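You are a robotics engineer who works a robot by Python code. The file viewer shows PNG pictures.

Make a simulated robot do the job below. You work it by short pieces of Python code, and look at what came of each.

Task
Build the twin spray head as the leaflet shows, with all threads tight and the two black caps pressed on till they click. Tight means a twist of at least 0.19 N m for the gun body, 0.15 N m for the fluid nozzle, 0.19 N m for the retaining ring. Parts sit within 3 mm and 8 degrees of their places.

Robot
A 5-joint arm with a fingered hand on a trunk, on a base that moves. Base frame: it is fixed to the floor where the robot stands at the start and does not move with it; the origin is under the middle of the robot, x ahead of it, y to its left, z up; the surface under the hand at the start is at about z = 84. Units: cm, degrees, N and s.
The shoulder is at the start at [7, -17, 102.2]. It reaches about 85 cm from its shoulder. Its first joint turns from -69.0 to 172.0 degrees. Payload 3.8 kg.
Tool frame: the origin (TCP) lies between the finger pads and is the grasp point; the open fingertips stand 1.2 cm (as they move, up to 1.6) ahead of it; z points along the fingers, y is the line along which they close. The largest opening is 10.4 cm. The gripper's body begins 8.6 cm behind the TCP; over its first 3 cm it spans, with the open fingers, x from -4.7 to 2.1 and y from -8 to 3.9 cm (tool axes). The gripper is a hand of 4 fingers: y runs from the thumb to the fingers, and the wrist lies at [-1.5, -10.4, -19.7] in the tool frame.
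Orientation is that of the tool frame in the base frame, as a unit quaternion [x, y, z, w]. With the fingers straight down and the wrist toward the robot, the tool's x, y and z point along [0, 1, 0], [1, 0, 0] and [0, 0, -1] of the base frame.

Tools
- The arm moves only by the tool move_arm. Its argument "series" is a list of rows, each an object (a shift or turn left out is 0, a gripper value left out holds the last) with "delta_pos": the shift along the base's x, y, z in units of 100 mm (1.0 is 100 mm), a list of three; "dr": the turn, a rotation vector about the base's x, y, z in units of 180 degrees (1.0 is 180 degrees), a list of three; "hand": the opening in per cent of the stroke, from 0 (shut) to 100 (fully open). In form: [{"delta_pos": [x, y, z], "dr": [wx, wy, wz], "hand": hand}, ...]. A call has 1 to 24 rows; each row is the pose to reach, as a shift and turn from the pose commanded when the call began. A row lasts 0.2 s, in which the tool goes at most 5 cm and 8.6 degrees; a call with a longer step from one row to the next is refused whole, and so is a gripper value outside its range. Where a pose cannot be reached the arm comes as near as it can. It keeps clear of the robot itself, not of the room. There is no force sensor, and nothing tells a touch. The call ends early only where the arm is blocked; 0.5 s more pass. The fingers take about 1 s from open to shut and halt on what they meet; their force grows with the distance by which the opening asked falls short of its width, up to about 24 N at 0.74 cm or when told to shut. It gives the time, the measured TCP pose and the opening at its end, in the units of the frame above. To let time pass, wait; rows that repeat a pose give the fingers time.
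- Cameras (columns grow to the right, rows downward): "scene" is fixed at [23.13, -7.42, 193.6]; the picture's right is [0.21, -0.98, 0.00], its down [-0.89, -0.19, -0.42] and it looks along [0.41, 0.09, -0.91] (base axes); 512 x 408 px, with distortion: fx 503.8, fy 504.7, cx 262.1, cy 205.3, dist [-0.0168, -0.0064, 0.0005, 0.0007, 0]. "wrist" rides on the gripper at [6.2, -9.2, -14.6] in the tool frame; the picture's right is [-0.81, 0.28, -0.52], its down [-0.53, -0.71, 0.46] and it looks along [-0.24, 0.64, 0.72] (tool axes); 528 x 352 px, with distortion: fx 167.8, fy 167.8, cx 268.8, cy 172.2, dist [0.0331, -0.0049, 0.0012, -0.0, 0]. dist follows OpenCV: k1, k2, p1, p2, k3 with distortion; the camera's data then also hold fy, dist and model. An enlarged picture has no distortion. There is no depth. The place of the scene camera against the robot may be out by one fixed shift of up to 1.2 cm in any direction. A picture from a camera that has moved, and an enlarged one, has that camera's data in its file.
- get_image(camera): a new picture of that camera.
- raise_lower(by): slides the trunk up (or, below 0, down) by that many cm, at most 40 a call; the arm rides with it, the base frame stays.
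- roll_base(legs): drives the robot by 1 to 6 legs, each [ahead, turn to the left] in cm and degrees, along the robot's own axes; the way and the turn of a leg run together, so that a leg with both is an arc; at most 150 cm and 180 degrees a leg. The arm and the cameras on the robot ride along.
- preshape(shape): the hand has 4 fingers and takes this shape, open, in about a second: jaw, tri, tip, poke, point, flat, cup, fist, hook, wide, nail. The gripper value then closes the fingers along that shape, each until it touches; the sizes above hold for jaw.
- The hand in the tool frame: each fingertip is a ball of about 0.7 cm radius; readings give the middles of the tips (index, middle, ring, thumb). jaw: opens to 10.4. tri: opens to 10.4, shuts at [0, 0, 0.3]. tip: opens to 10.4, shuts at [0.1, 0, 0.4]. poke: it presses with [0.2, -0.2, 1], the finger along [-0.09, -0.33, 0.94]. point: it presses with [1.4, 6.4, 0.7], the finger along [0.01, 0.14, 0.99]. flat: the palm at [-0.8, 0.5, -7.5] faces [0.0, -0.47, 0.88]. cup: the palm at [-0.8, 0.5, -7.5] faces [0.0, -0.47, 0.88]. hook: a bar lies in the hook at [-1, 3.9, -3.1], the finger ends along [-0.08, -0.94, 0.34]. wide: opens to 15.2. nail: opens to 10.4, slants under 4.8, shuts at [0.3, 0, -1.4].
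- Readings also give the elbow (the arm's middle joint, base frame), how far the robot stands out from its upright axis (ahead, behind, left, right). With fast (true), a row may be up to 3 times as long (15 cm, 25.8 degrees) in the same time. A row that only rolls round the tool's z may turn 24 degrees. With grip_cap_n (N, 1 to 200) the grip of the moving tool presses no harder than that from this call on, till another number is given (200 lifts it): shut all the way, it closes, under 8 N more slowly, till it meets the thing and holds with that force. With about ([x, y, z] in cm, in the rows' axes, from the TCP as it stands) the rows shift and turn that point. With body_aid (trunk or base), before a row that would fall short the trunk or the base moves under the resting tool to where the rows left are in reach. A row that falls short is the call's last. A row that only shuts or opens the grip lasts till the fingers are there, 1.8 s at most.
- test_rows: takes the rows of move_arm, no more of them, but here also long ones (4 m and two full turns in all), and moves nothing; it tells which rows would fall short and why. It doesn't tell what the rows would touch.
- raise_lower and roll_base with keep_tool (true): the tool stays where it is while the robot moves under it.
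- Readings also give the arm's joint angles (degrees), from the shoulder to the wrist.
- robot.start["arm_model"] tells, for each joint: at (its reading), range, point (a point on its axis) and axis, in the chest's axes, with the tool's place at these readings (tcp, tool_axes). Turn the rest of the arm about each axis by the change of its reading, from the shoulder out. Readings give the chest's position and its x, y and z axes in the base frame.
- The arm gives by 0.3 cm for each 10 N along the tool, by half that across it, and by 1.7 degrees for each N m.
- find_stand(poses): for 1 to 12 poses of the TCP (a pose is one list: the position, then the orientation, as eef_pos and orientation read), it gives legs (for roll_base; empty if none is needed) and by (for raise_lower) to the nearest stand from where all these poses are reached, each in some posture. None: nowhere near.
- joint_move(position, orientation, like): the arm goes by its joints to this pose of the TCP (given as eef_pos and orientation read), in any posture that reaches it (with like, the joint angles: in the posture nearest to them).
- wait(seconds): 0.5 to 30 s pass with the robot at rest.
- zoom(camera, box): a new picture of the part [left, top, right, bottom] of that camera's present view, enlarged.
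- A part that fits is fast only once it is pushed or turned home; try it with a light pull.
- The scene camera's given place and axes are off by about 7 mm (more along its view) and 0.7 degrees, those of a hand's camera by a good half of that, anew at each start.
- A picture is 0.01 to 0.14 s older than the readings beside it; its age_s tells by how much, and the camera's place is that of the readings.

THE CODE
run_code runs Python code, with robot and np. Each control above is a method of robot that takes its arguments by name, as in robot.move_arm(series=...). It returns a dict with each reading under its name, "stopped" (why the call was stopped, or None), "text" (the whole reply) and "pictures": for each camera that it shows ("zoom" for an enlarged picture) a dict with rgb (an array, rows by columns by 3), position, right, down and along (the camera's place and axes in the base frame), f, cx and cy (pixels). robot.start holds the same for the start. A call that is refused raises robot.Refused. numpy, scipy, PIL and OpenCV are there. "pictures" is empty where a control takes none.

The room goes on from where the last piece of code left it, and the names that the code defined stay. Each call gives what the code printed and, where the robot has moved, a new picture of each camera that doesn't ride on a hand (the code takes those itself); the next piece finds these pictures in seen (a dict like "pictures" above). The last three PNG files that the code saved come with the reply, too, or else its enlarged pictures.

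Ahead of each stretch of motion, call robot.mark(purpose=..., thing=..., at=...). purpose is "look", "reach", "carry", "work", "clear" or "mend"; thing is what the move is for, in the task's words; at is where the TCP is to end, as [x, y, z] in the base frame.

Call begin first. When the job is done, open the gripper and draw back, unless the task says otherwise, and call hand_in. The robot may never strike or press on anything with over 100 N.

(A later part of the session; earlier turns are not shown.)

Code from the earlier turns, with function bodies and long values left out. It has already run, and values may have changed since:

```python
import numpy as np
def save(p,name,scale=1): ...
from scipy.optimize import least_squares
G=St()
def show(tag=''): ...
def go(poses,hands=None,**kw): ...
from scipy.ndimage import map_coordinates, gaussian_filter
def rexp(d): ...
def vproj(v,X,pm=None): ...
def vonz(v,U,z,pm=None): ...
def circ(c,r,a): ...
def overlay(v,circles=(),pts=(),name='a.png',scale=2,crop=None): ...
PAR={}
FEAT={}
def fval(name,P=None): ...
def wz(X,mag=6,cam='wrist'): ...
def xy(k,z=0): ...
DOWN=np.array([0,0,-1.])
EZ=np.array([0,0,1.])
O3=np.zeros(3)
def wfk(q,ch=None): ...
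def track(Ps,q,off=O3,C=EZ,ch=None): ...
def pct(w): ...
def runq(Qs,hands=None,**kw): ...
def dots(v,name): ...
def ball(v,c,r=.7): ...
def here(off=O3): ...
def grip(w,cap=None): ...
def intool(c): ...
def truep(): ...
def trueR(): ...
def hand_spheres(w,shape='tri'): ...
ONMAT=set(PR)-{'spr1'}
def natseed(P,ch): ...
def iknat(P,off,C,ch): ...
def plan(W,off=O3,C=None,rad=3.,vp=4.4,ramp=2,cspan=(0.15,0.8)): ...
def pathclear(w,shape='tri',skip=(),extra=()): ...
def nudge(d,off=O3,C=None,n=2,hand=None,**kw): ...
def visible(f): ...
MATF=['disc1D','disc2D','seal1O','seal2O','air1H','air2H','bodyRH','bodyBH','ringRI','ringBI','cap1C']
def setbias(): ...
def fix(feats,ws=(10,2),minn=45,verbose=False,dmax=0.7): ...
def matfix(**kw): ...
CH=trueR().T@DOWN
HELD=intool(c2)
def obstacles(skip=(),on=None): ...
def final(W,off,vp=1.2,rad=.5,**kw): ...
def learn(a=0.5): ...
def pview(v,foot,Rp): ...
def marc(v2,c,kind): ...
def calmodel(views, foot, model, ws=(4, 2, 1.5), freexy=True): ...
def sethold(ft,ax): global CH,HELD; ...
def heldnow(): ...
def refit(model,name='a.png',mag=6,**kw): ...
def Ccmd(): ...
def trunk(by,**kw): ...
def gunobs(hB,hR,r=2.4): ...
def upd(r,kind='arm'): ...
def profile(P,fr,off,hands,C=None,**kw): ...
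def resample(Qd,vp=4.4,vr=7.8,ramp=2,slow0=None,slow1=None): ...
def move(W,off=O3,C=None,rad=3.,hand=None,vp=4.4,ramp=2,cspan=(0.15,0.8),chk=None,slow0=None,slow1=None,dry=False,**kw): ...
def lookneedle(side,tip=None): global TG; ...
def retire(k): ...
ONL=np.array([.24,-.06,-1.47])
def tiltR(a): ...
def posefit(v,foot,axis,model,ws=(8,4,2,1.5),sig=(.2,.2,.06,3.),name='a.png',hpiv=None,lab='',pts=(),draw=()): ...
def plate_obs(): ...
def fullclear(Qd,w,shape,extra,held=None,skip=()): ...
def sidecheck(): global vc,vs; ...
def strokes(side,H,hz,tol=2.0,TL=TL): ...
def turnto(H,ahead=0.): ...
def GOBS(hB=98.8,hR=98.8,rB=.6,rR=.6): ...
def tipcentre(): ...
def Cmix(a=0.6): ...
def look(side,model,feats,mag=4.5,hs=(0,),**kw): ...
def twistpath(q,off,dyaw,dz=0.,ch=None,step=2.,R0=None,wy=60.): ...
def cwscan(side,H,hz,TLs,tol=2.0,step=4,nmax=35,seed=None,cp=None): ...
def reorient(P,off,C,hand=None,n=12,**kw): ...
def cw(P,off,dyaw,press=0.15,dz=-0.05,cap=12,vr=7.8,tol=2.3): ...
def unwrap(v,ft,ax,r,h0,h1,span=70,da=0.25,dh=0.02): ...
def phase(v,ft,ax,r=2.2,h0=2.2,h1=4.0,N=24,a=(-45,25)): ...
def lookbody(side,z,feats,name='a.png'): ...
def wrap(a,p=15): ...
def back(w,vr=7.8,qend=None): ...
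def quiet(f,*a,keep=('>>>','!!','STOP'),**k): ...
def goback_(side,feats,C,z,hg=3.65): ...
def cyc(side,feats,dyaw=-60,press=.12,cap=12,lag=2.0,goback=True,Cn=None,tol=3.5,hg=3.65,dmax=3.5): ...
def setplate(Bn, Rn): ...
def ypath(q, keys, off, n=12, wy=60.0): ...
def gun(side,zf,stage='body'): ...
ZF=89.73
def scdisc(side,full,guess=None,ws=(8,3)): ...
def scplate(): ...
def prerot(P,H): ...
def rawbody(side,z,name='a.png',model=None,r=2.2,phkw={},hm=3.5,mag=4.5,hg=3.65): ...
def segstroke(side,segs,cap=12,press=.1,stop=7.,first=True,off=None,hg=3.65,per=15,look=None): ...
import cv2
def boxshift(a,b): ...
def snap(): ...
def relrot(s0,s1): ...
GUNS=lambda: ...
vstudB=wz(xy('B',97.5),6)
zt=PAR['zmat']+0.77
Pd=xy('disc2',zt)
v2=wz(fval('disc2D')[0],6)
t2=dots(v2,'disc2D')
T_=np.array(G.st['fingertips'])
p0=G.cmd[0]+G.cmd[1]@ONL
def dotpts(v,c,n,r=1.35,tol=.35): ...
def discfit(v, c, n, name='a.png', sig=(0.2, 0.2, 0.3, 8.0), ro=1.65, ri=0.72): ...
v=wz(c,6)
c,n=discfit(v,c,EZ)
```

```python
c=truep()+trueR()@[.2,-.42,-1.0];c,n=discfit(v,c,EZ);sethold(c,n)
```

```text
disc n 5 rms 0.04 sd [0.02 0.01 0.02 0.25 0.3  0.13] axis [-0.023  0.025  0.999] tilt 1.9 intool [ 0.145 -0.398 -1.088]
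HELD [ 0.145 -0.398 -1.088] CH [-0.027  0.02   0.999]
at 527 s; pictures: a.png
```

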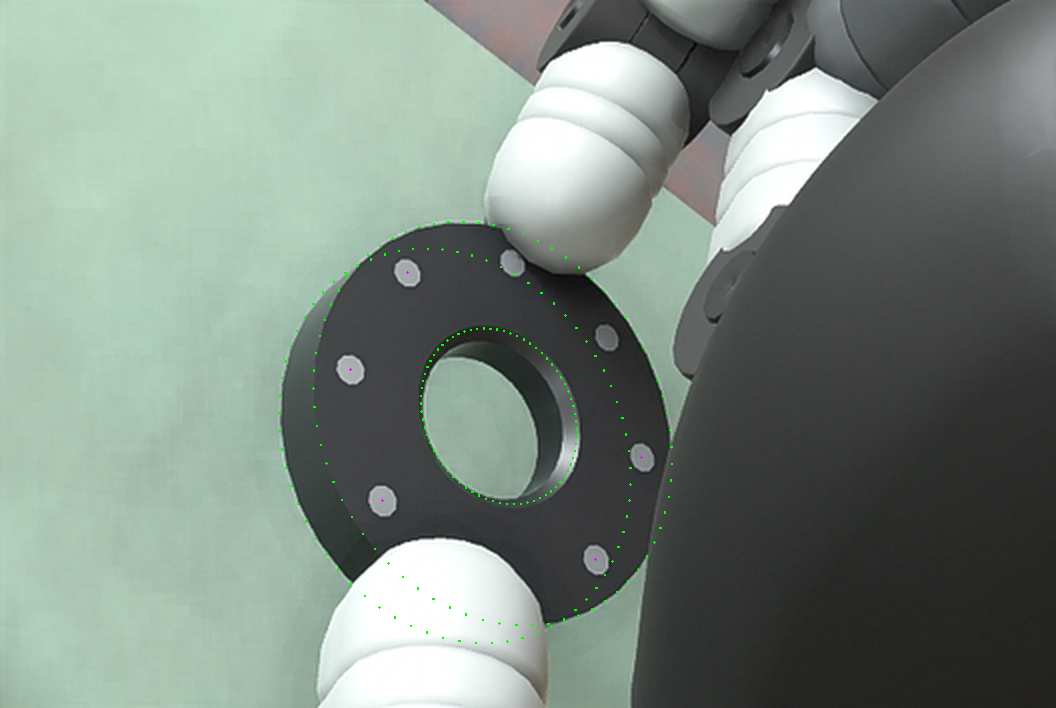

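```python
H2=17.0
G.bias=np.array([.15,-.02,.28])
p0=here(HELD);T=prerot(xy('B',100.2),H2)
W=[p0+[0,0,3],np.r_[p0[:2]*.4+T[:2]*.6,99.5],T]
move(W,HELD,C=Ccmd(),rad=5,dry=True,vp=3.5);print(G.dense[-1],fullclear(G.dense,2.6,'nail',GUNS(),held=[(-.3,1.7)]))
move(W,HELD,C=Ccmd(),rad=5,vp=3.5);show()
c,n=heldnow();c,n=discfit(wz(c,6),c,n);sethold(c,n)
if c[2]>99.8:
    turnto(H2);show();fix(['discB','discR'])
    c,n=heldnow();v=wz(c-[0,0,1],6);c,n=discfit(v,c,n);sethold(c,n);print(c-xy('B'))
    overlay(v,[(xy('B',ZF+8.46),.52),(xy('B',ZF+6.45),1.7),(xy('B',ZF+6.45),.62)],name='b.png')
```

```text
[  18.031   31.301  106.96  -106.657   60.201] {'table': (1.2, 0.0), 'disc1': (2.26, 0.0), 'air2': (3.94, 0.0)}
 t=529.4 p=[64.52  5.61 99.02] yaw=-36.3 z=[-0.002  0.035 -0.999] open=2.53 q=[  18.7   31.4  106.6 -107.    60.1] chest=[  1.077  16.627 132.288] head=28.74 | meas-fk [ 0.066  0.012 -0.126] [0.05 0.07 0.01] | meas-cmd [ 0.318 -0.068  0.2  ] [ 0.05  0.06 -0.29]
disc n 6 rms 0.44 sd [0.01 0.02 0.03 0.39 0.38 0.17] axis [0.017 0.041 0.999] tilt 2.5 intool [ 0.148 -0.391 -1.065]
HELD [ 0.148 -0.391 -1.065] CH [-0.07   0.031  0.997]
base [  1.14   16.61  132.283] 16.81 t 530.7 q-qc [ 0.67  0.1  -0.26 -0.34 -0.1 ]
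 t=530.7 p=[60.93 -7.1  99.06] yaw=-48.2 z=[ 0.008  0.035 -0.999] open=2.6 q=[  18.7   31.4  106.7 -107.    60.1] chest=[  1.14   16.61  132.283] head=16.81 | meas-fk [ 0.055  0.155 -0.129] [ 0.09 -0.01 -0.02] | meas-cmd [0.294 0.078 0.247] [ 0.1  -0.11 -0.27]
fix [('discB', 0.2)] no ['discR']
bias [ 0.19  -0.031  0.302] rot [-0.03 -0.01 -0.36] q-qc [ 0.67  0.1  -0.26 -0.34 -0.1 ] vc [-0.07  0.04 -0.04]
disc n 6 rms 0.36 sd [0.   0.02 0.03 0.37 0.34 0.17] axis [0.046 0.024 0.999] tilt 3.0 intool [ 0.079 -0.387 -1.098]
HELD [ 0.079 -0.387 -1.098] CH [-0.077  0.007  0.997]
[ -0.006  -0.269 100.222]
at 531 s; pictures: scene, a.png, b.png
```

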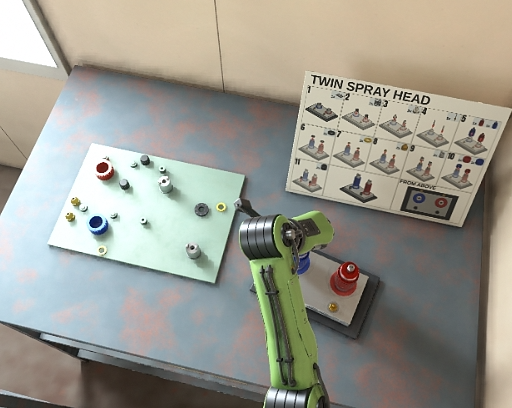

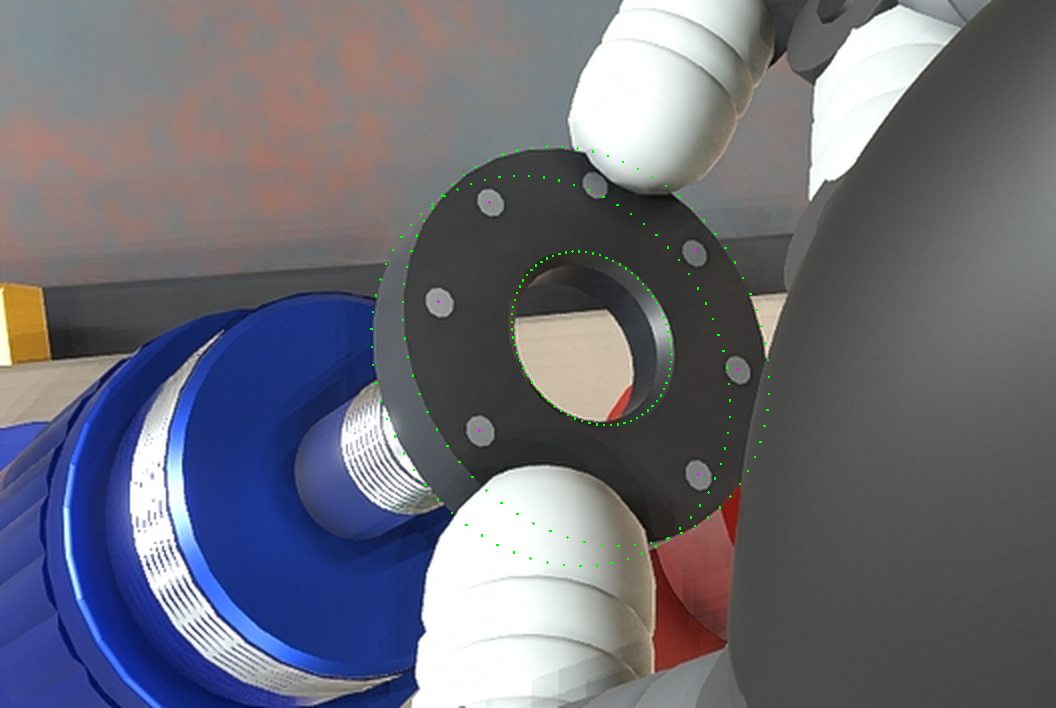

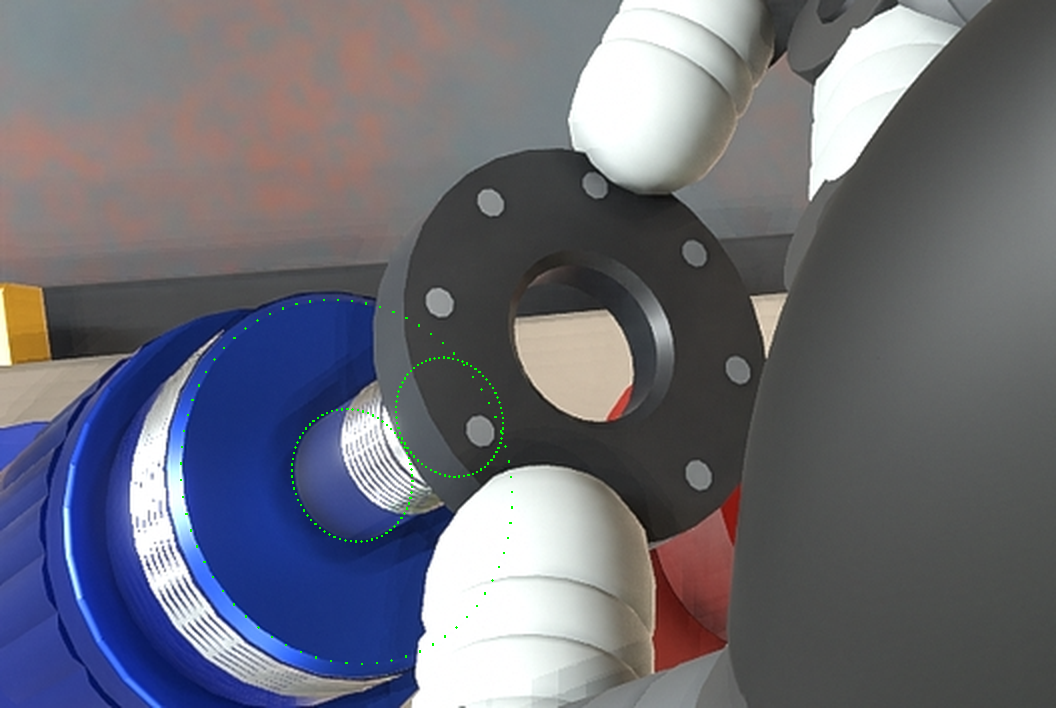

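```python
ZST=ZF+8.46;ZSH=ZF+6.45
def dlook(side,feats,th=.62):
    fix(feats);c,n=heldnow();v=wz(c-[0,0,.8],6);G.v=v;c,n=discfit(v,c,n);sethold(c,n);b=c-n*th
    print('bottom off',(b-xy(side,ZST)).round(3))
    overlay(v,[(xy(side,ZF+8.46),.52),(xy(side,ZF+6.45),1.7),(xy(side,ZF+6.45),.62)],name='b.png');return c,n
move([xy('B',99.1),xy('B',ZST+.3)],HELD+.62*CH,C=Ccmd(),vp=.5,rad=.2,cspan=(0,.7));show()
c,n=dlook('B',['discB'])
```

```text
t=532.4 p=[60.87 -7.03 97.93] yaw=-49.3 z=[ 0.053  0.058 -0.997] open=2.56 q=[  16.1   31.3  107.3 -103.6   64. ] chest=[  1.125  16.595 132.278] head=16.83 | meas-fk [ 0.016 -0.058 -0.023] [ 0.07  0.01 -0.04] | meas-cmd [ 0.18  -0.145  0.226] [ 0.12  0.01 -0.47]
fix [('discB', 0.2)] no []
bias [ 0.125 -0.017  0.251] rot [ 0.02 -0.06 -0.52] q-qc [ 0.54  0.08 -0.28 -0.4   0.11] vc [ 0.09 -0.02  0.01]
disc n 5 rms 0.03 sd [0.   0.02 0.03 0.29 0.27 0.13] axis [-0.005 -0.001  1.   ] tilt 0.3 intool [ 0.133 -0.386 -1.079]
HELD [ 0.133 -0.386 -1.079] CH [-0.074  0.01   0.997]
bottom off [-0.015  0.051  0.234]
at 532 s; pictures: scene, a.png, b.png
```

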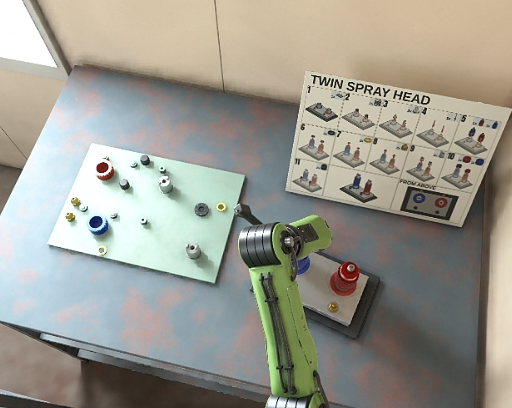

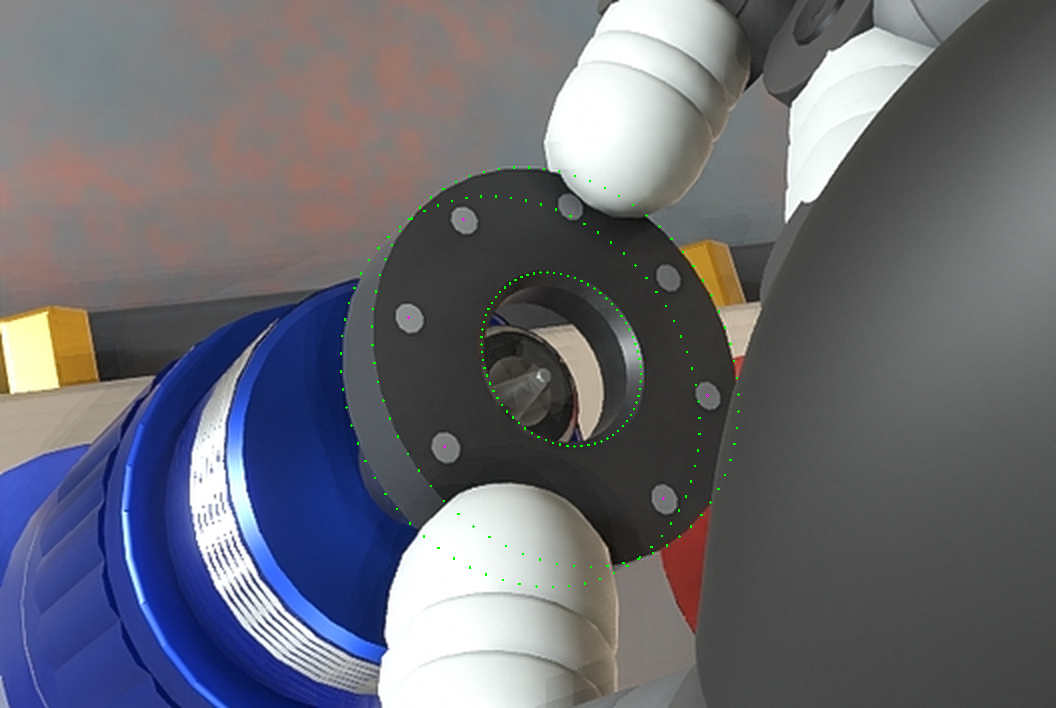

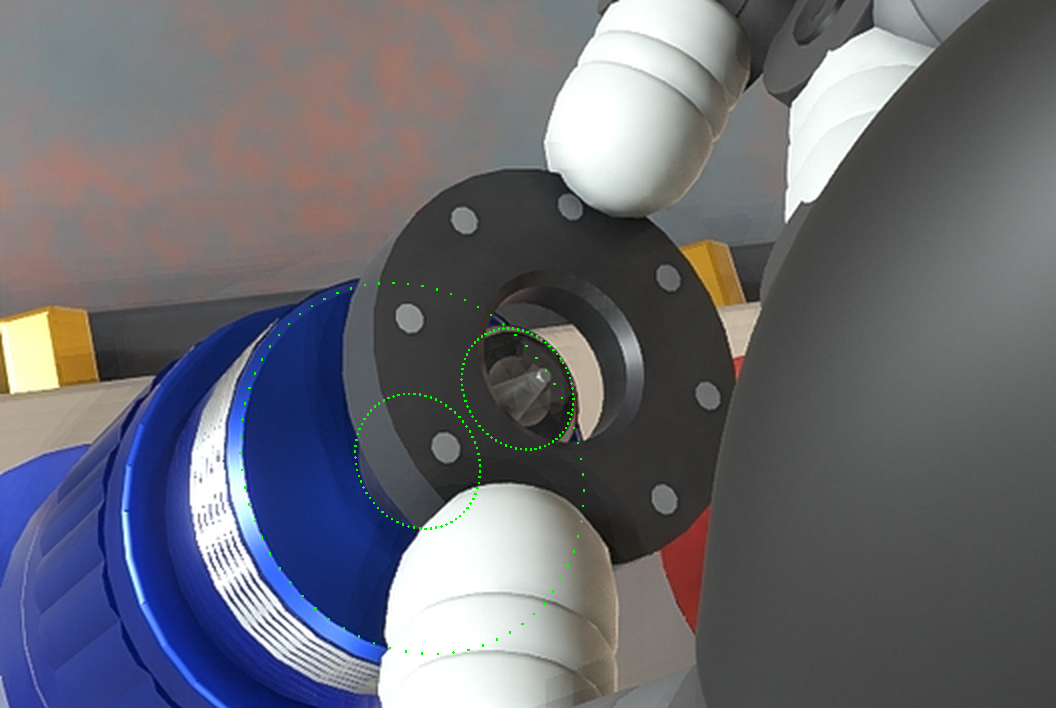

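```python
move([xy('B',ZST+.05),xy('B',ZSH+.55)],HELD+.62*CH,vp=.35,rad=.05);show()
c,n=dlook('B',['discB'])
```

```text
t=534.2 p=[61.1  -6.91 96.41] yaw=-47.8 z=[ 0.054  0.059 -0.997] open=2.54 q=[  14.6   31.   105.9 -100.1   63.6] chest=[  1.11   16.587 132.273] head=16.84 | meas-fk [ 0.107  0.109 -0.008] [ 0.16 -0.01 -0.01] | meas-cmd [0.385 0.02  0.4  ] [ 0.12 -0.14 -0.26]
fix [('discB', 0.3)] no []
bias [ 0.198 -0.015  0.327] rot [-0.06 -0.08 -0.18] q-qc [ 0.73  0.12 -0.25 -0.39 -0.12] vc [ 0.08  0.   -0.03]
disc n 5 rms 0.66 sd [0.01 0.04 0.06 0.7  0.62 0.3 ] axis [0.034 0.015 0.999] tilt 2.2 intool [ 0.13  -0.436 -1.009]
HELD [ 0.13  -0.436 -1.009] CH [-0.113 -0.006  0.994]
bottom off [ 0.019  0.033 -1.454]
at 534 s; pictures: scene, a.png, b.png
```

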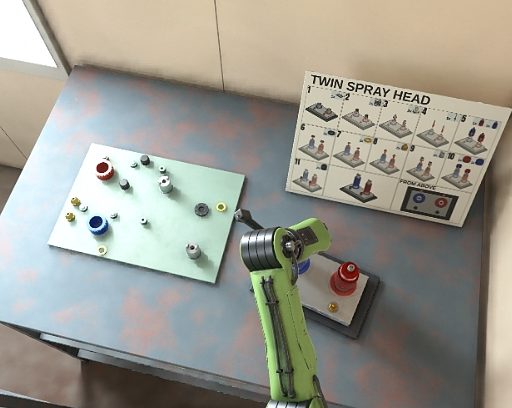

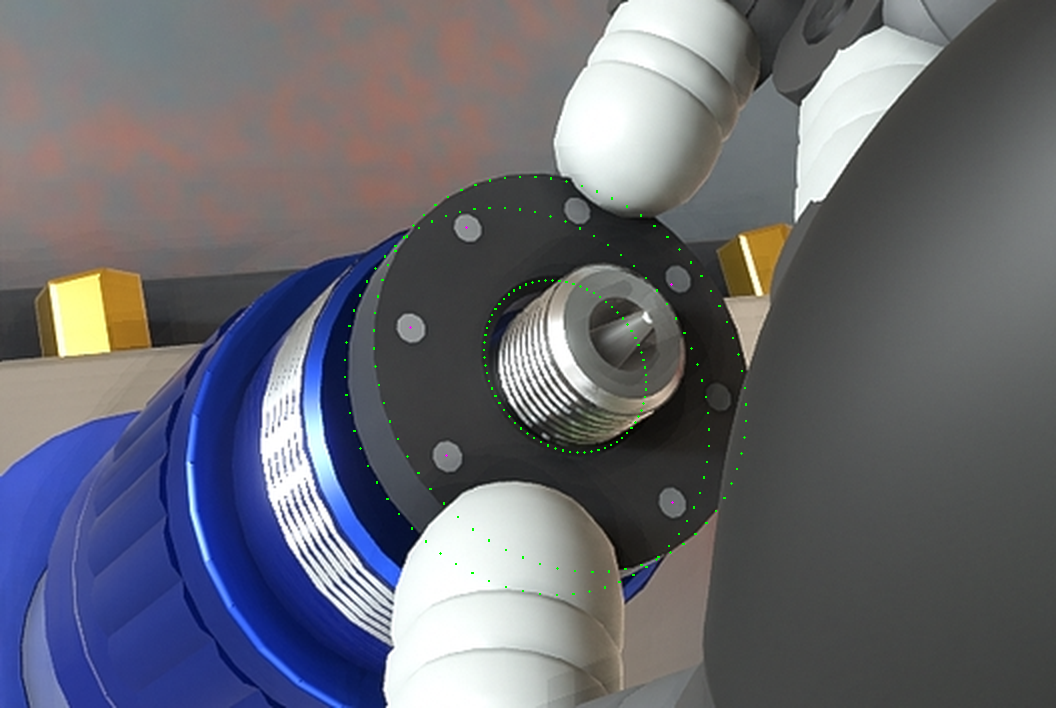

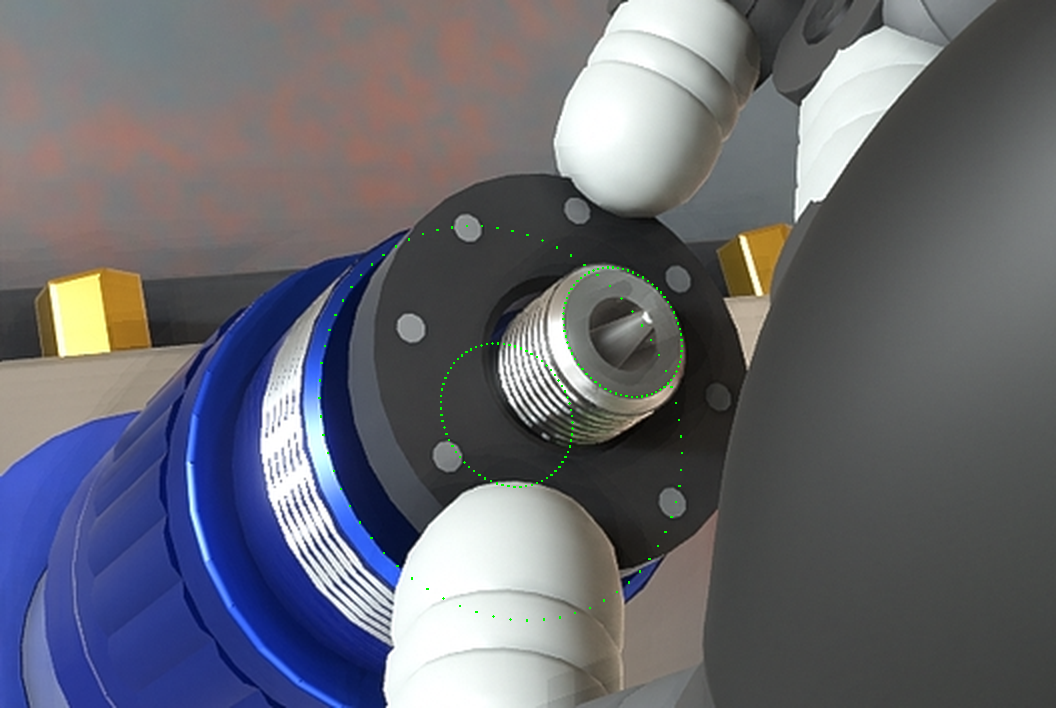

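```python
robot.mark(purpose='clear',thing='black disc',at=[float(x) for x in G.p+[0,0,6]])
go([G.cmd],[pct(4.35)])
fix(['discB']);c=xy('B',ZSH+.62);v=wz(c,6);c,n=discfit(v,c,EZ,name='b.png');print('disc on B',(c-xy('B',ZSH)).round(3))
trunk(6.0)
Pd=xy('disc1',zt)
robot.mark(purpose='reach',thing='black disc',at=[float(x) for x in Pd-[0,0,1.47]])
G.bias=np.array([.2,-.05,.36])
p0=here(ONL)
W=[np.r_[p0[:2]*.55+Pd[:2]*.45,101.],Pd+[0,0,5],Pd+[0,0,1.2]]
move(W,ONL,C=EZ,rad=5,dry=True);cl=fullclear(G.dense,4.4,'nail',GUNS());print(cl)
move(W,ONL,C=EZ,rad=5,slow1=(1,1.));show()
matfix();print(here(ONL)-Pd)
save(G.full,'a.png',2)
```

```text
fix [('discB', 0.4)] no []
bias [ 0.206 -0.009  0.372] rot [-0.09 -0.04 -0.2 ] q-qc [ 0.73  0.12 -0.35 -0.39 -0.12] vc [0.07 0.01 0.02]
disc n 5 rms 0.08 sd [0.   0.02 0.03 0.31 0.28 0.13] axis [-0.002 -0.001  1.   ] tilt 0.1 intool [ 0.017 -0.459 -0.468]
disc on B [-0.02   0.021  0.673]
trunk 132.282 -> 138.21 t 536.9
{'table': (-0.33, 0.99), 'disc1': (0.42, 0.96), 'seal1': (2.2, 0.99), 'gunB': (3.1, 0.05), 'air1': (3.87, 0.99)}
 t=540.0 p=[69.82 17.39 85.3 ] yaw=11.7 z=[-0.     0.003 -1.   ] open=4.25 q=[ 32.3   3.   51.  -46.7   4.4] chest=[  1.102  16.583 138.255] head=16.85 | meas-fk [0.129 0.086 0.116] [ 0.13 -0.28 -0.01] | meas-cmd [0.291 0.083 0.414] [ 0.16  0.02 -0.25]
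fix [('air2H', 0.1)] no ['cap1C']
bias [0.273 0.041 0.402] rot [ 0.05  0.21 -0.3 ] q-qc [ 0.44  0.05 -0.03 -0.7   0.23] vc [0.03 0.04 0.07]
[0.073 0.091 1.242]
at 540 s; pictures: scene, b.png, a.png
```

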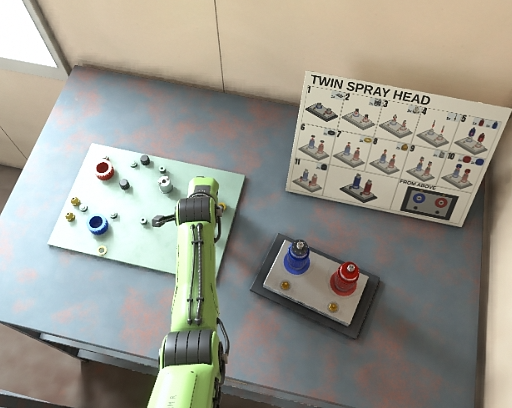

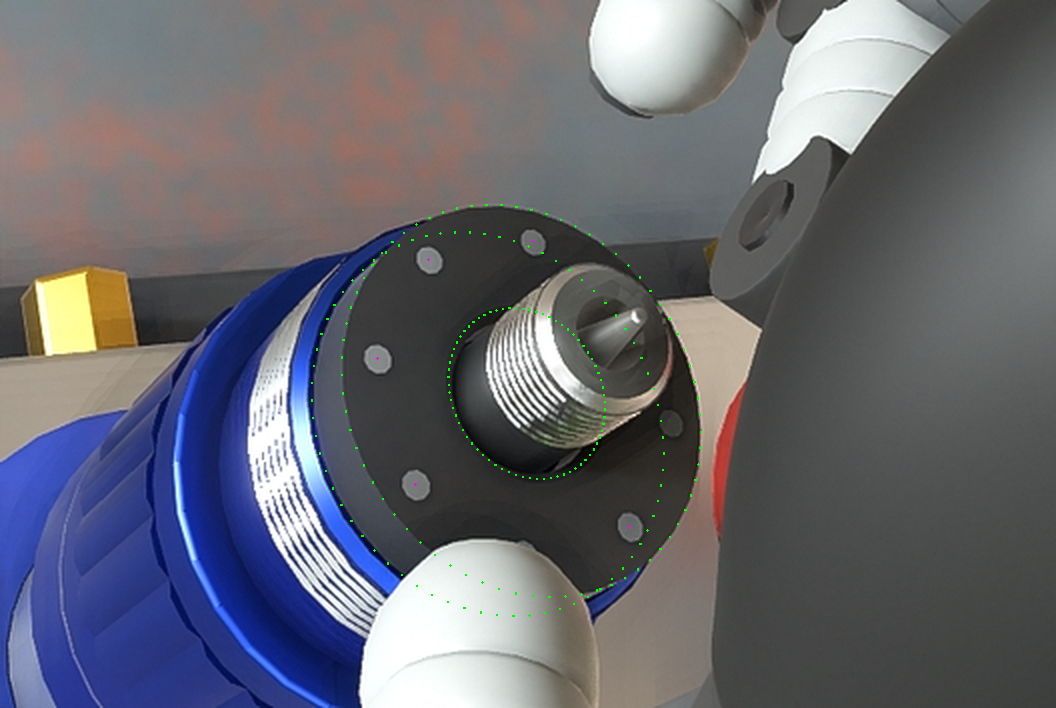

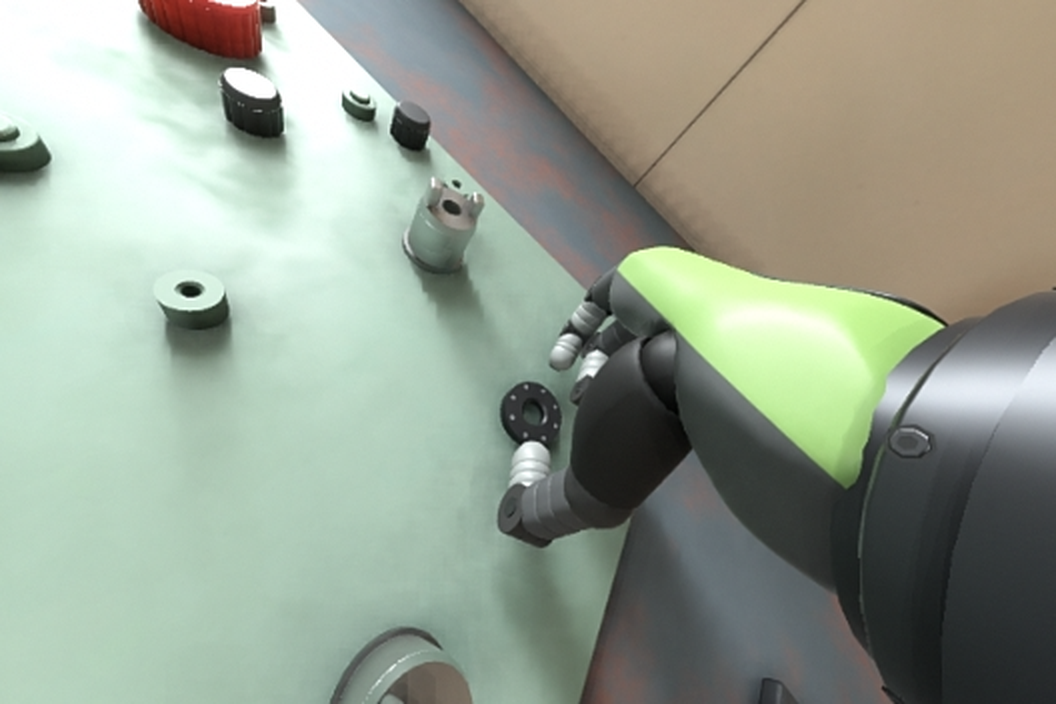

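```python
fix(['disc1D']);print(here(ONL)-Pd)
G.bias=G.bias+[.04,.03,.03]
move([Pd+[0,0,.6],Pd-[0,0,.08]],ONL,vp=.5,rad=.2,slow1=(.5,.35));show()
v2=wz(fval('disc1D')[0],6);t2=dots(v2,'disc1D');it=intool(t2['c']);print(it)
if abs(it[0]-.2)<.2 and abs(it[1])<.35 and it[2]<-1.15:
    grip(0,5)
    retire('disc1');ONMAT.discard('disc1');MATF.remove('disc1D')
    robot.mark(purpose='carry',thing='black disc',at=[float(x) for x in xy('R',95.9)])
    p0=G.cmd[0]+G.cmd[1]@ONL
    runq(track([p0+[0,0,z] for z in(.4,1.0,1.8,2.6,3.0)],G.qc,ONL,G.cmd[1].T@DOWN));show();print(G.st['fingertips'])
    T_=np.array(G.st['fingertips']);c=truep()+trueR()@[it[0],(T_[0,1]+T_[3,1])/2,-1.08];v=wz(c,6);c,n=discfit(v,c,EZ);sethold(c,n)
```

```text
fix [('air2H', 0.1), ('disc1D', 0.2)] no []
bias [0.238 0.027 0.434] rot [ 0.04  0.21 -0.31] q-qc [ 0.44  0.05 -0.03 -0.7   0.23] vc [-0.    0.02  0.1 ]
[0.038 0.077 1.274]
 t=541.5 p=[69.73 17.15 84.12] yaw=11.6 z=[ 0.004  0.002 -1.   ] open=4.26 q=[ 33.    3.   47.3 -43.3   4.5] chest=[  1.067  16.578 138.263] head=16.86 | meas-fk [-0.042 -0.131  0.045] [-0.11 -0.16 -0.02] | meas-cmd [ 0.279 -0.05   0.618] [ 0.11 -0.23 -0.32]
[ 0.23  -0.066 -1.231]
opening 3.34 [[0.21, 2.17, -1.39], [-0.88, -0.49, -4.77], [-2.56, -0.73, -5.61], [0.21, -2.39, -1.55]]
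 t=543.6 p=[69.7  17.2  86.73] yaw=11.6 z=[ 0.  0. -1.] open=2.66 q=[ 31.2   3.2  56.1 -50.4   4.5] chest=[  1.017  16.573 138.266] head=16.86 | meas-fk [ 0.099  0.062 -0.09 ] [0.03 0.03 0.01] | meas-cmd [0.25  0.    0.228] [-0.    0.   -0.09]
[[0.15, 1.92, -1.28], [-0.88, -0.28, -5.6], [-2.46, -0.69, -6.21], [0.2, -2.17, -1.51]]
disc n 4 rms 0.97 sd [0.05 0.02 0.07 0.46 0.55 0.21] axis [0.036 0.016 0.999] tilt 2.3 intool [ 0.257 -0.015 -1.114]
HELD [ 0.257 -0.015 -1.114] CH [-0.008 -0.04   0.999]
at 544 s; pictures: scene, a.png
```

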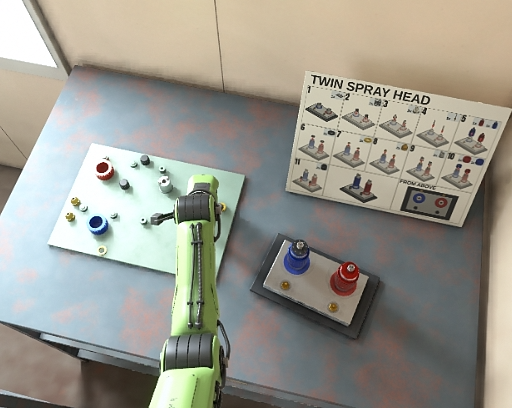

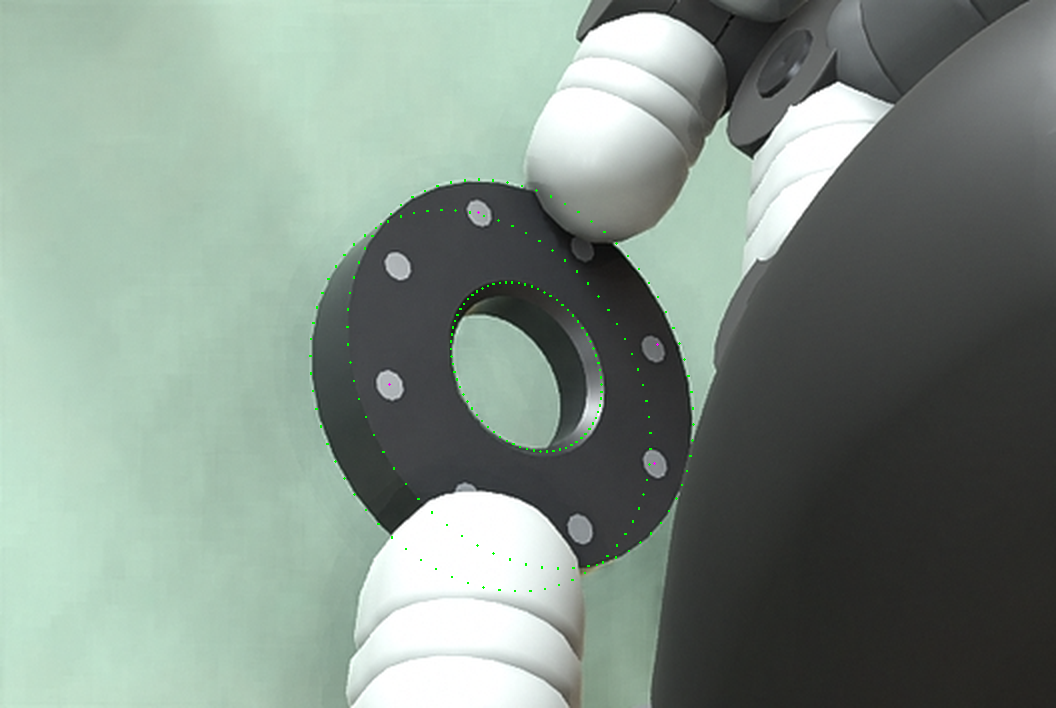

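```python
from scipy import ndimage as ndi
def dotpts(v,c,n,r=1.35,tol=.35):
    v2=pview(v,c,tiltR(n));g=gaussian_filter(np.asarray(v['rgb']).astype(np.float32).mean(2),.6)
    U=vproj(v2,circ(O3,1.,np.linspace(0,6.28,60)));A1=cv2.contourArea(U.astype(np.float32));px=np.sqrt(A1/np.pi)
    k=int(px*.42)|1;bg=cv2.morphologyEx(g,cv2.MORPH_OPEN,cv2.getStructuringElement(cv2.MORPH_ELLIPSE,(k,k)));d=g-bg
    L,nl=ndi.label(d>9);out=[]
    for i,s in enumerate(ndi.find_objects(L)):
        m=L[s]==i+1
        if m.sum()<.004*A1: continue
        dd=d[s]*m;m2=dd>.5*np.percentile(dd[m],80);yy,xx=np.nonzero(m2);u=np.array([xx.mean()+s[1].start,yy.mean()+s[0].start])
        X=vonz(v2,np.c_[xx+s[1].start,yy+s[0].start].astype(float),0.)[:,:2];ev=np.sqrt(np.linalg.eigvalsh(np.cov(X.T)))*2
        if abs(np.linalg.norm(X.mean(0))-r)<tol and ev[1]<1.22*ev[0] and .09<ev.mean()<.16: out.append(np.r_[u,ev.mean()])
    if len(out)<4: return None
    out=np.array(out);return out[abs(out[:,2]-np.median(out[:,2]))<.012,:2]
c,n=discfit(v,c,EZ);sethold(c,n)
G.bias=np.array([.15,-.02,.28])
p0=here(HELD);T=xy('R',100.0)
W=[p0+[0,0,4],np.r_[p0[:2]*.55+T[:2]*.45+[1.5,0],100.6],T+[1.5,1,.6],T]
move(W,HELD,C=Ccmd(),rad=5,dry=True,vp=3.5);cl=fullclear(G.dense,2.6,'nail',GUNS(),held=[(-.3,1.7)]);print(G.dense[-1],cl)
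Pp=np.array([wfk(q)[0]+wfk(q)[1]@HELD+G.bias for q in G.dense]);d=np.linalg.norm(Pp[:,:2]-xy('B')[:2],axis=1);print('nearest to B',d.min(),Pp[d.argmin()],Pp[d<5,2].min() if (d<5).any() else None)
```

```text
disc n 7 rms 0.26 sd [0.02 0.01 0.02 0.21 0.21 0.12] axis [0.042 0.013 0.999] tilt 2.5 intool [ 0.259 -0.024 -1.119]
HELD [ 0.259 -0.024 -1.119] CH [-0.004 -0.045  0.999]
[   8.55    39.431   98.126 -101.747   81.305] {'gunR': (-1.01, 0.99), 'gunB': (-0.67, 0.73), 'table': (1.28, 0.0), 'seal1': (2.5, 0.0)}
nearest to B 2.130228487694503 [ 62.66  -7.25 100.6 ] 100.60000000652498
at 544 s; pictures: a.png
```

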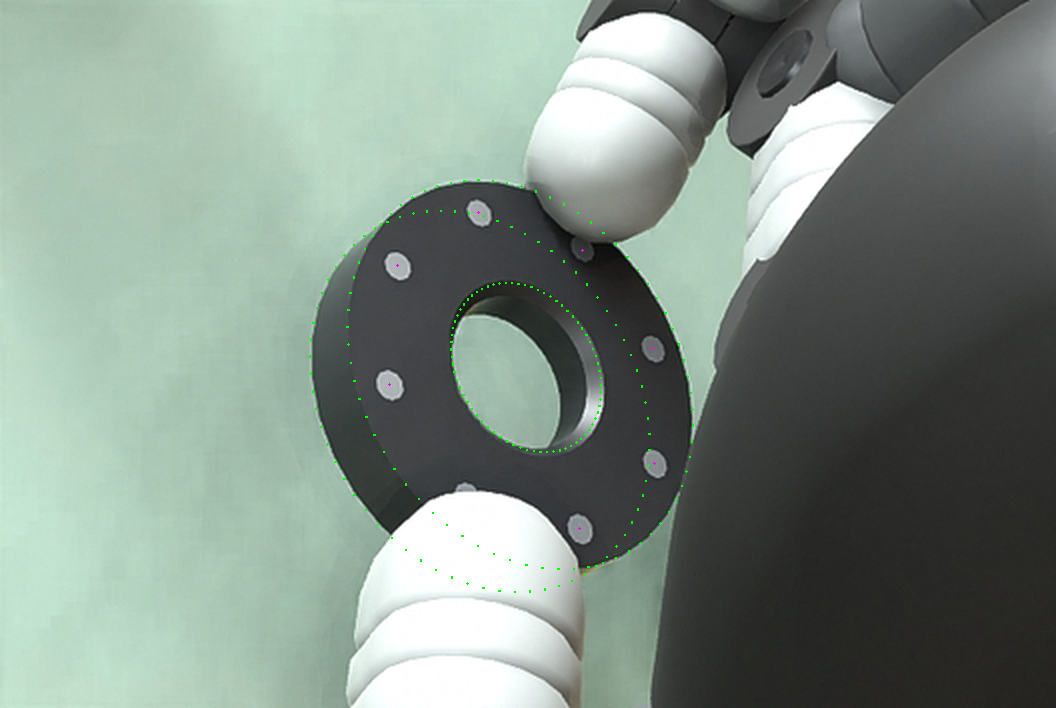

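```python
_hs0=hand_spheres
def hand_spheres(w,shape='tri'):
    S_=_hs0(w,shape)
    if shape!='nail' or w>4.8: return S_
    t=w/2+.75;ch=[[((.22,t,-1.45),.85),((.3,t+1.3,-2.4),.85),((.8,t+2.2,-4.2),1.),((1.3,2.8,-7.7),1.2)],[((.2,-t,-1.5),.85),((.1,-t-1.9,-2.6),1.),((.2,-t-2.4,-5.6),1.4),((.4,-3.5,-9.5),1.9)]]
    N=[np.r_[np.array(a)*(1-s)+np.array(b)*s,ra*(1-s)+rb*s] for c in ch for (a,ra),(b,rb) in zip(c[:-1],c[1:]) for s in np.linspace(0,1,6)]
    return np.r_[N,S_[36:]]
W=[p0+[0,0,4],np.r_[p0[:2]*.5+T[:2]*.5+[2.5,0],101.],T+[2.,1.5,.8],T]
move(W,HELD,C=Ccmd(),rad=5,dry=True,vp=3.5);cl=fullclear(G.dense,2.6,'nail',GUNS());print(cl)
move(W,HELD,C=Ccmd(),rad=5,vp=3.5);show()
c,n=dlook('R',['discB','discR'])
```

```text
{'gunB': (1.39, 0.74), 'gunR': (1.45, 0.99), 'table': (2.95, 0.0), 'seal1': (3.71, 0.0)}
 t=547.4 p=[ 57.82 -17.41  98.92] yaw=-68.7 z=[ 0.022 -0.041 -0.999] open=2.59 q=[   9.    39.6   98.1 -101.9   81.1] chest=[  1.025  16.573 138.266] head=16.86 | meas-fk [-0.055  0.118 -0.047] [0.02 0.1  0.03] | meas-cmd [0.2   0.051 0.318] [-0.08 -0.12  0.05]
fix [('discR', 0.3)] no ['discB']
bias [0.255 0.009 0.392] rot [-0.07 -0.12 -0.15] q-qc [ 0.45  0.17 -0.03 -0.15 -0.21] vc [ 0.05  0.05 -0.05]
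no dots
HELD [ 0.29   0.067 -1.176] CH [-0.181 -0.366  0.913]
bottom off [-0.01   0.108  1.407]
at 547 s; pictures: scene, a.png, b.png
```

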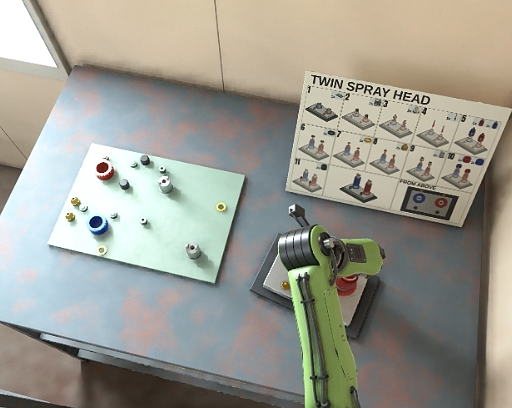

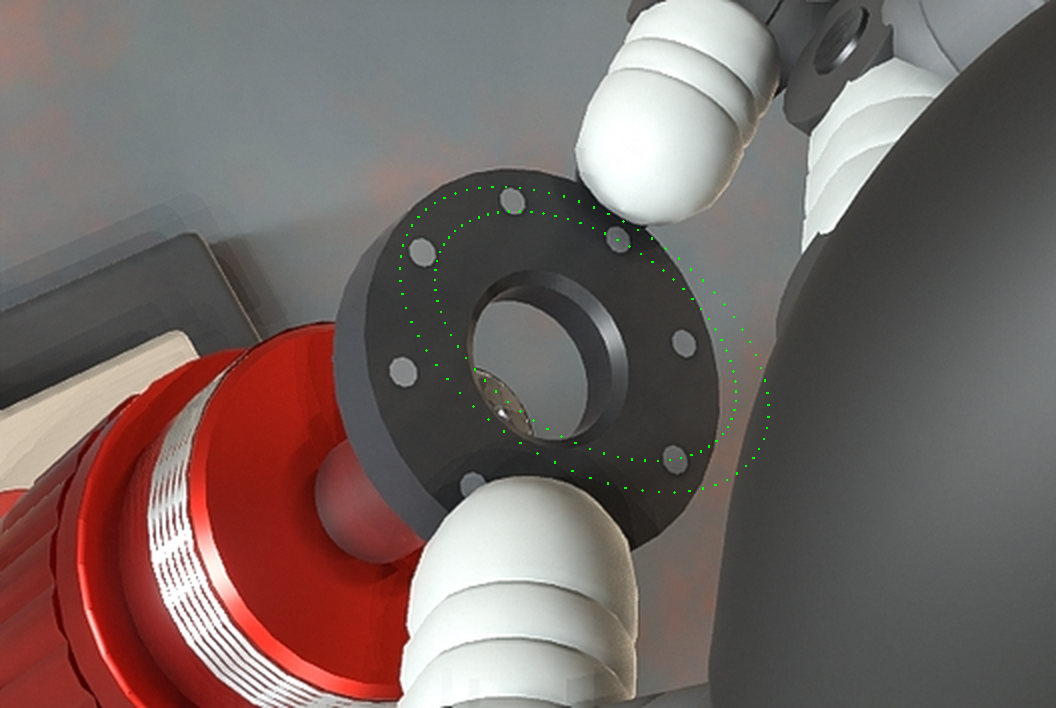

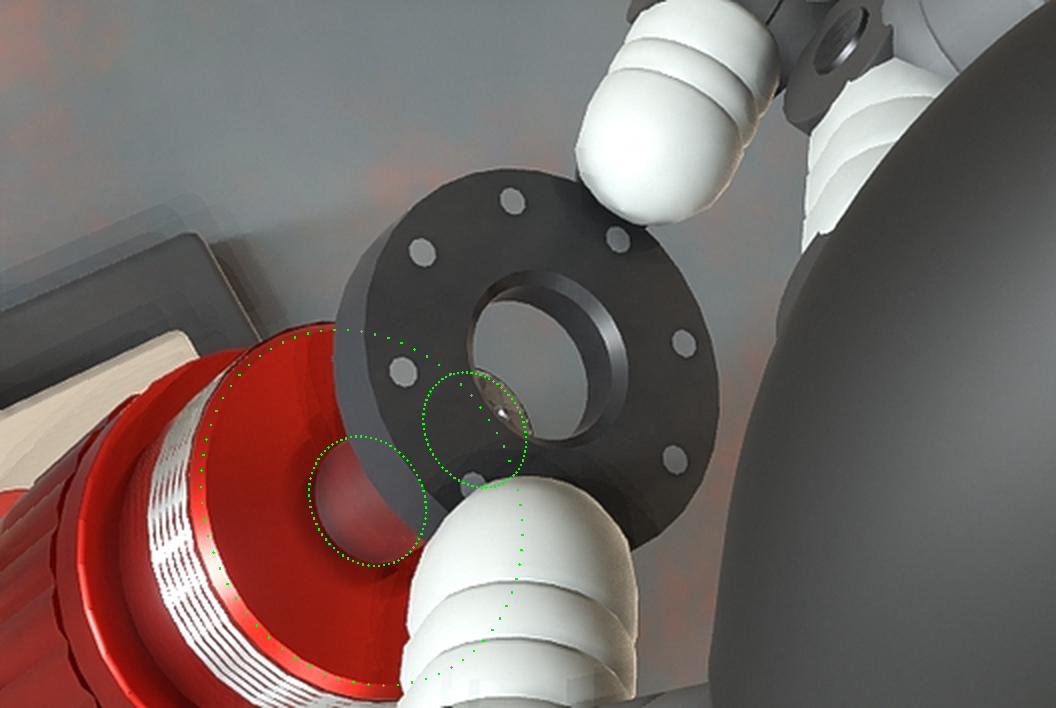

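```python
def discfit(v,c,n,name='a.png',sig=(.2,.2,.3,8.),ro=1.65,ri=.72):
    c0=np.array(c,float);n0=np.array(n,float);R=tiltR(n0);E=dotpts(v,c0,n0)
    if E is None: print('no dots');overlay(pview(v,c0,R),[(O3,1.35),(O3,ro)],[],name);return c0,n0
    X=vonz(pview(v,c0,R),E,0.)[:,:2];best=None
    import itertools
    for drop in [()]+[(i,) for i in range(len(E))]+list(itertools.combinations(range(len(E)),2)):
        I=[i for i in range(len(E)) if i not in drop]
        if len(I)<4: continue
        s=np.linalg.lstsq(np.c_[2*X[I],np.ones(len(I))],(X[I]**2).sum(1),rcond=None)[0][:2];Y=X[I]-s
        a=np.arctan2(Y[:,1],Y[:,0]);a0=np.angle(np.exp(8j*a).sum())/8;k=np.round((a-a0)/(np.pi/4))
        def pts(x):
            A=k*np.pi/4+a0+np.radians(x[5]);return c0+x[:3]+np.c_[np.cos(A),np.sin(A),0*A]*PAR['rdot']@(R@rexp([x[3],x[4],0])).T
        o=least_squares(lambda x:np.r_[(vproj(v,pts(x))-E[I]).ravel()/.15,x[:5]/np.array([sig[0],sig[1],sig[2],sig[3],sig[3]])],np.zeros(6),x_scale=[.1,.1,.1,3,3,3])
        sc=o.cost+6*len(drop)
        if best is None or sc<best[0]: best=(sc,o,I,np.sqrt(np.mean((vproj(v,pts(o.x))-E[I])**2)))
    sc,o,I,rms=best;x=o.x;c=c0+x[:3];n=(R@rexp([x[3],x[4],0]))[:,2];sd=np.sqrt(np.diag(np.linalg.inv(o.jac.T@o.jac)))
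    print('disc n',len(I),'of',len(E),'rms %.2f'%rms,'sd',sd.round(2),'axis',n.round(3),'tilt %.1f'%np.degrees(np.arccos(n[2])),'intool',intool(c).round(3))
    overlay(pview(v,c,tiltR(n)),[(O3,ro),(O3,ri),(np.array([0,0,-.66]),ro)],[E[I]],name);return c,n
c=truep()+trueR()@[.259,-.024,-1.12];c,n=discfit(G.v,c,EZ);sethold(c,n);print((c-.66*n-xy('R',ZST)).round(3))
MTOP=[[6.47,1.70,'near',None],[6.382,1.807,'far',None],[6.47,.60,'near',None],[8.5,.295,None,None]]
f_,MTOP=calmodel([vstudB],xy('B',ZF),MTOP);print(f_-xy('B',ZF),MTOP)
ft,ax=posefit(G.v,xy('R',ZF),EZ,MTOP[:3],ws=(5,2,1.5),sig=(.1,.1,.01,.1),name='b.png')
```

```text
disc n 5 of 5 rms 0.04 sd [0.   0.01 0.02 0.21 0.21 0.13] axis [-0.004  0.073  0.997] tilt 4.2 intool [ 0.401 -0.143 -0.863]
HELD [ 0.401 -0.143 -0.863] CH [-0.028  0.024  0.999]
[0.201 0.134 1.003]
[-0.002  0.006  0.   ] [[np.float64(6.483), np.float64(1.696), 'near', None], [np.float64(6.386), np.float64(1.819), 'far', None], [np.float64(6.471), np.float64(0.597), 'near', None], [np.float64(8.475), np.float64(0.297), None, None]]
 moved [-0.011 -0.014  0.003] piv [-0.012 -0.013  0.003] axis [-0.  0.  1.] tilt 0.0 inliers [44, 11, 60] []
at 547 s; pictures: a.png, b.png
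```

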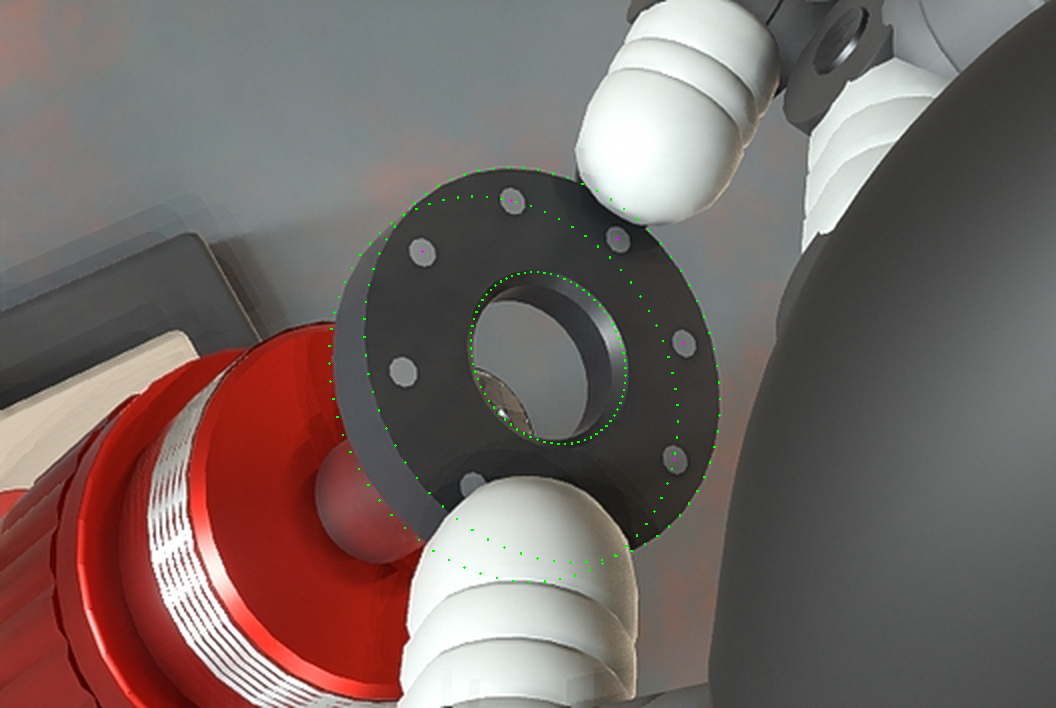

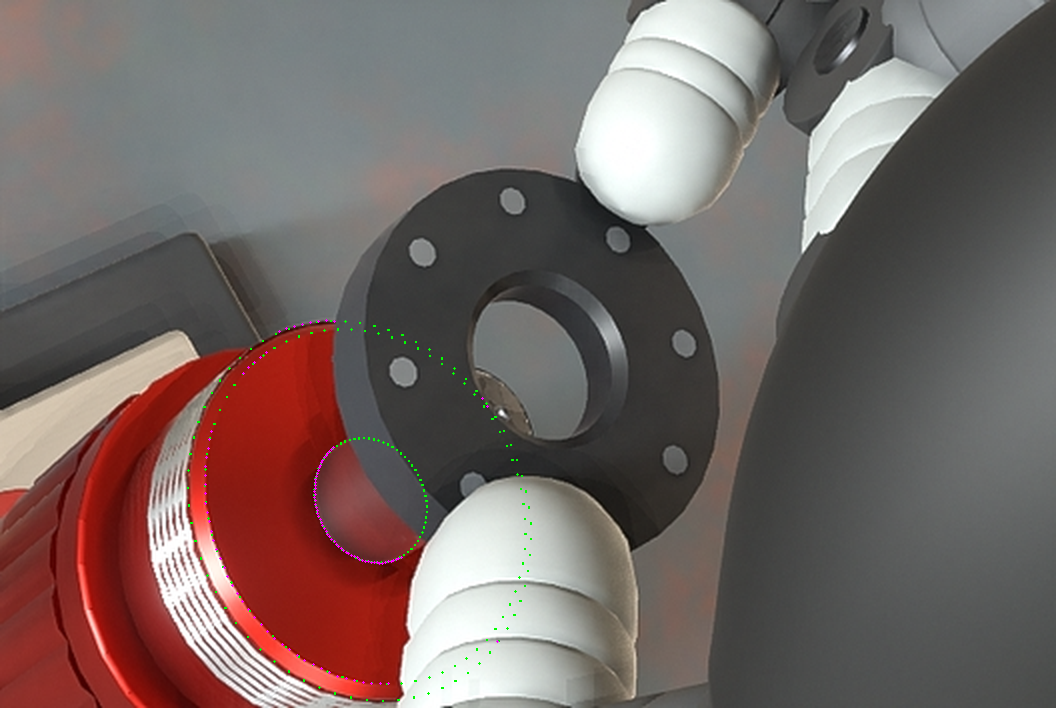

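```python
move([xy('R',98.95),xy('R',ZST+.25)],HELD+.62*CH,C=Ccmd(),vp=.6,rad=.2,cspan=(0,.7),ramp=1);show()
c,n=dlook('R',['discR'])
```

```text
t=548.9 p=[ 57.78 -17.48  98.03] yaw=-87.8 z=[ 0.025  0.03  -0.999] open=2.59 q=[  14.9   36.9   90.7 -109.9   94.1] chest=[  1.035  16.575 138.267] head=16.86 | meas-fk [ 0.12   0.022 -0.106] [0.13 0.22 0.03] | meas-cmd [ 0.426 -0.012  0.238] [ 0.21  0.01 -0.27]
fix [('discR', 0.2)] no []
bias [ 0.315 -0.017  0.328] rot [ 0.02 -0.08 -0.38] q-qc [ 0.67  0.07 -0.31 -0.23 -0.04] vc [-0.04  0.01 -0.03]
disc n 6 of 6 rms 0.03 sd [0.01 0.01 0.02 0.15 0.15 0.07] axis [ 0.    -0.001  1.   ] tilt 0.1 intool [ 0.399 -0.139 -0.857]
HELD [ 0.399 -0.139 -0.857] CH [-0.028  0.025  0.999]
bottom off [ 0.058 -0.033  0.181]
at 549 s; pictures: scene, a.png, b.png
```

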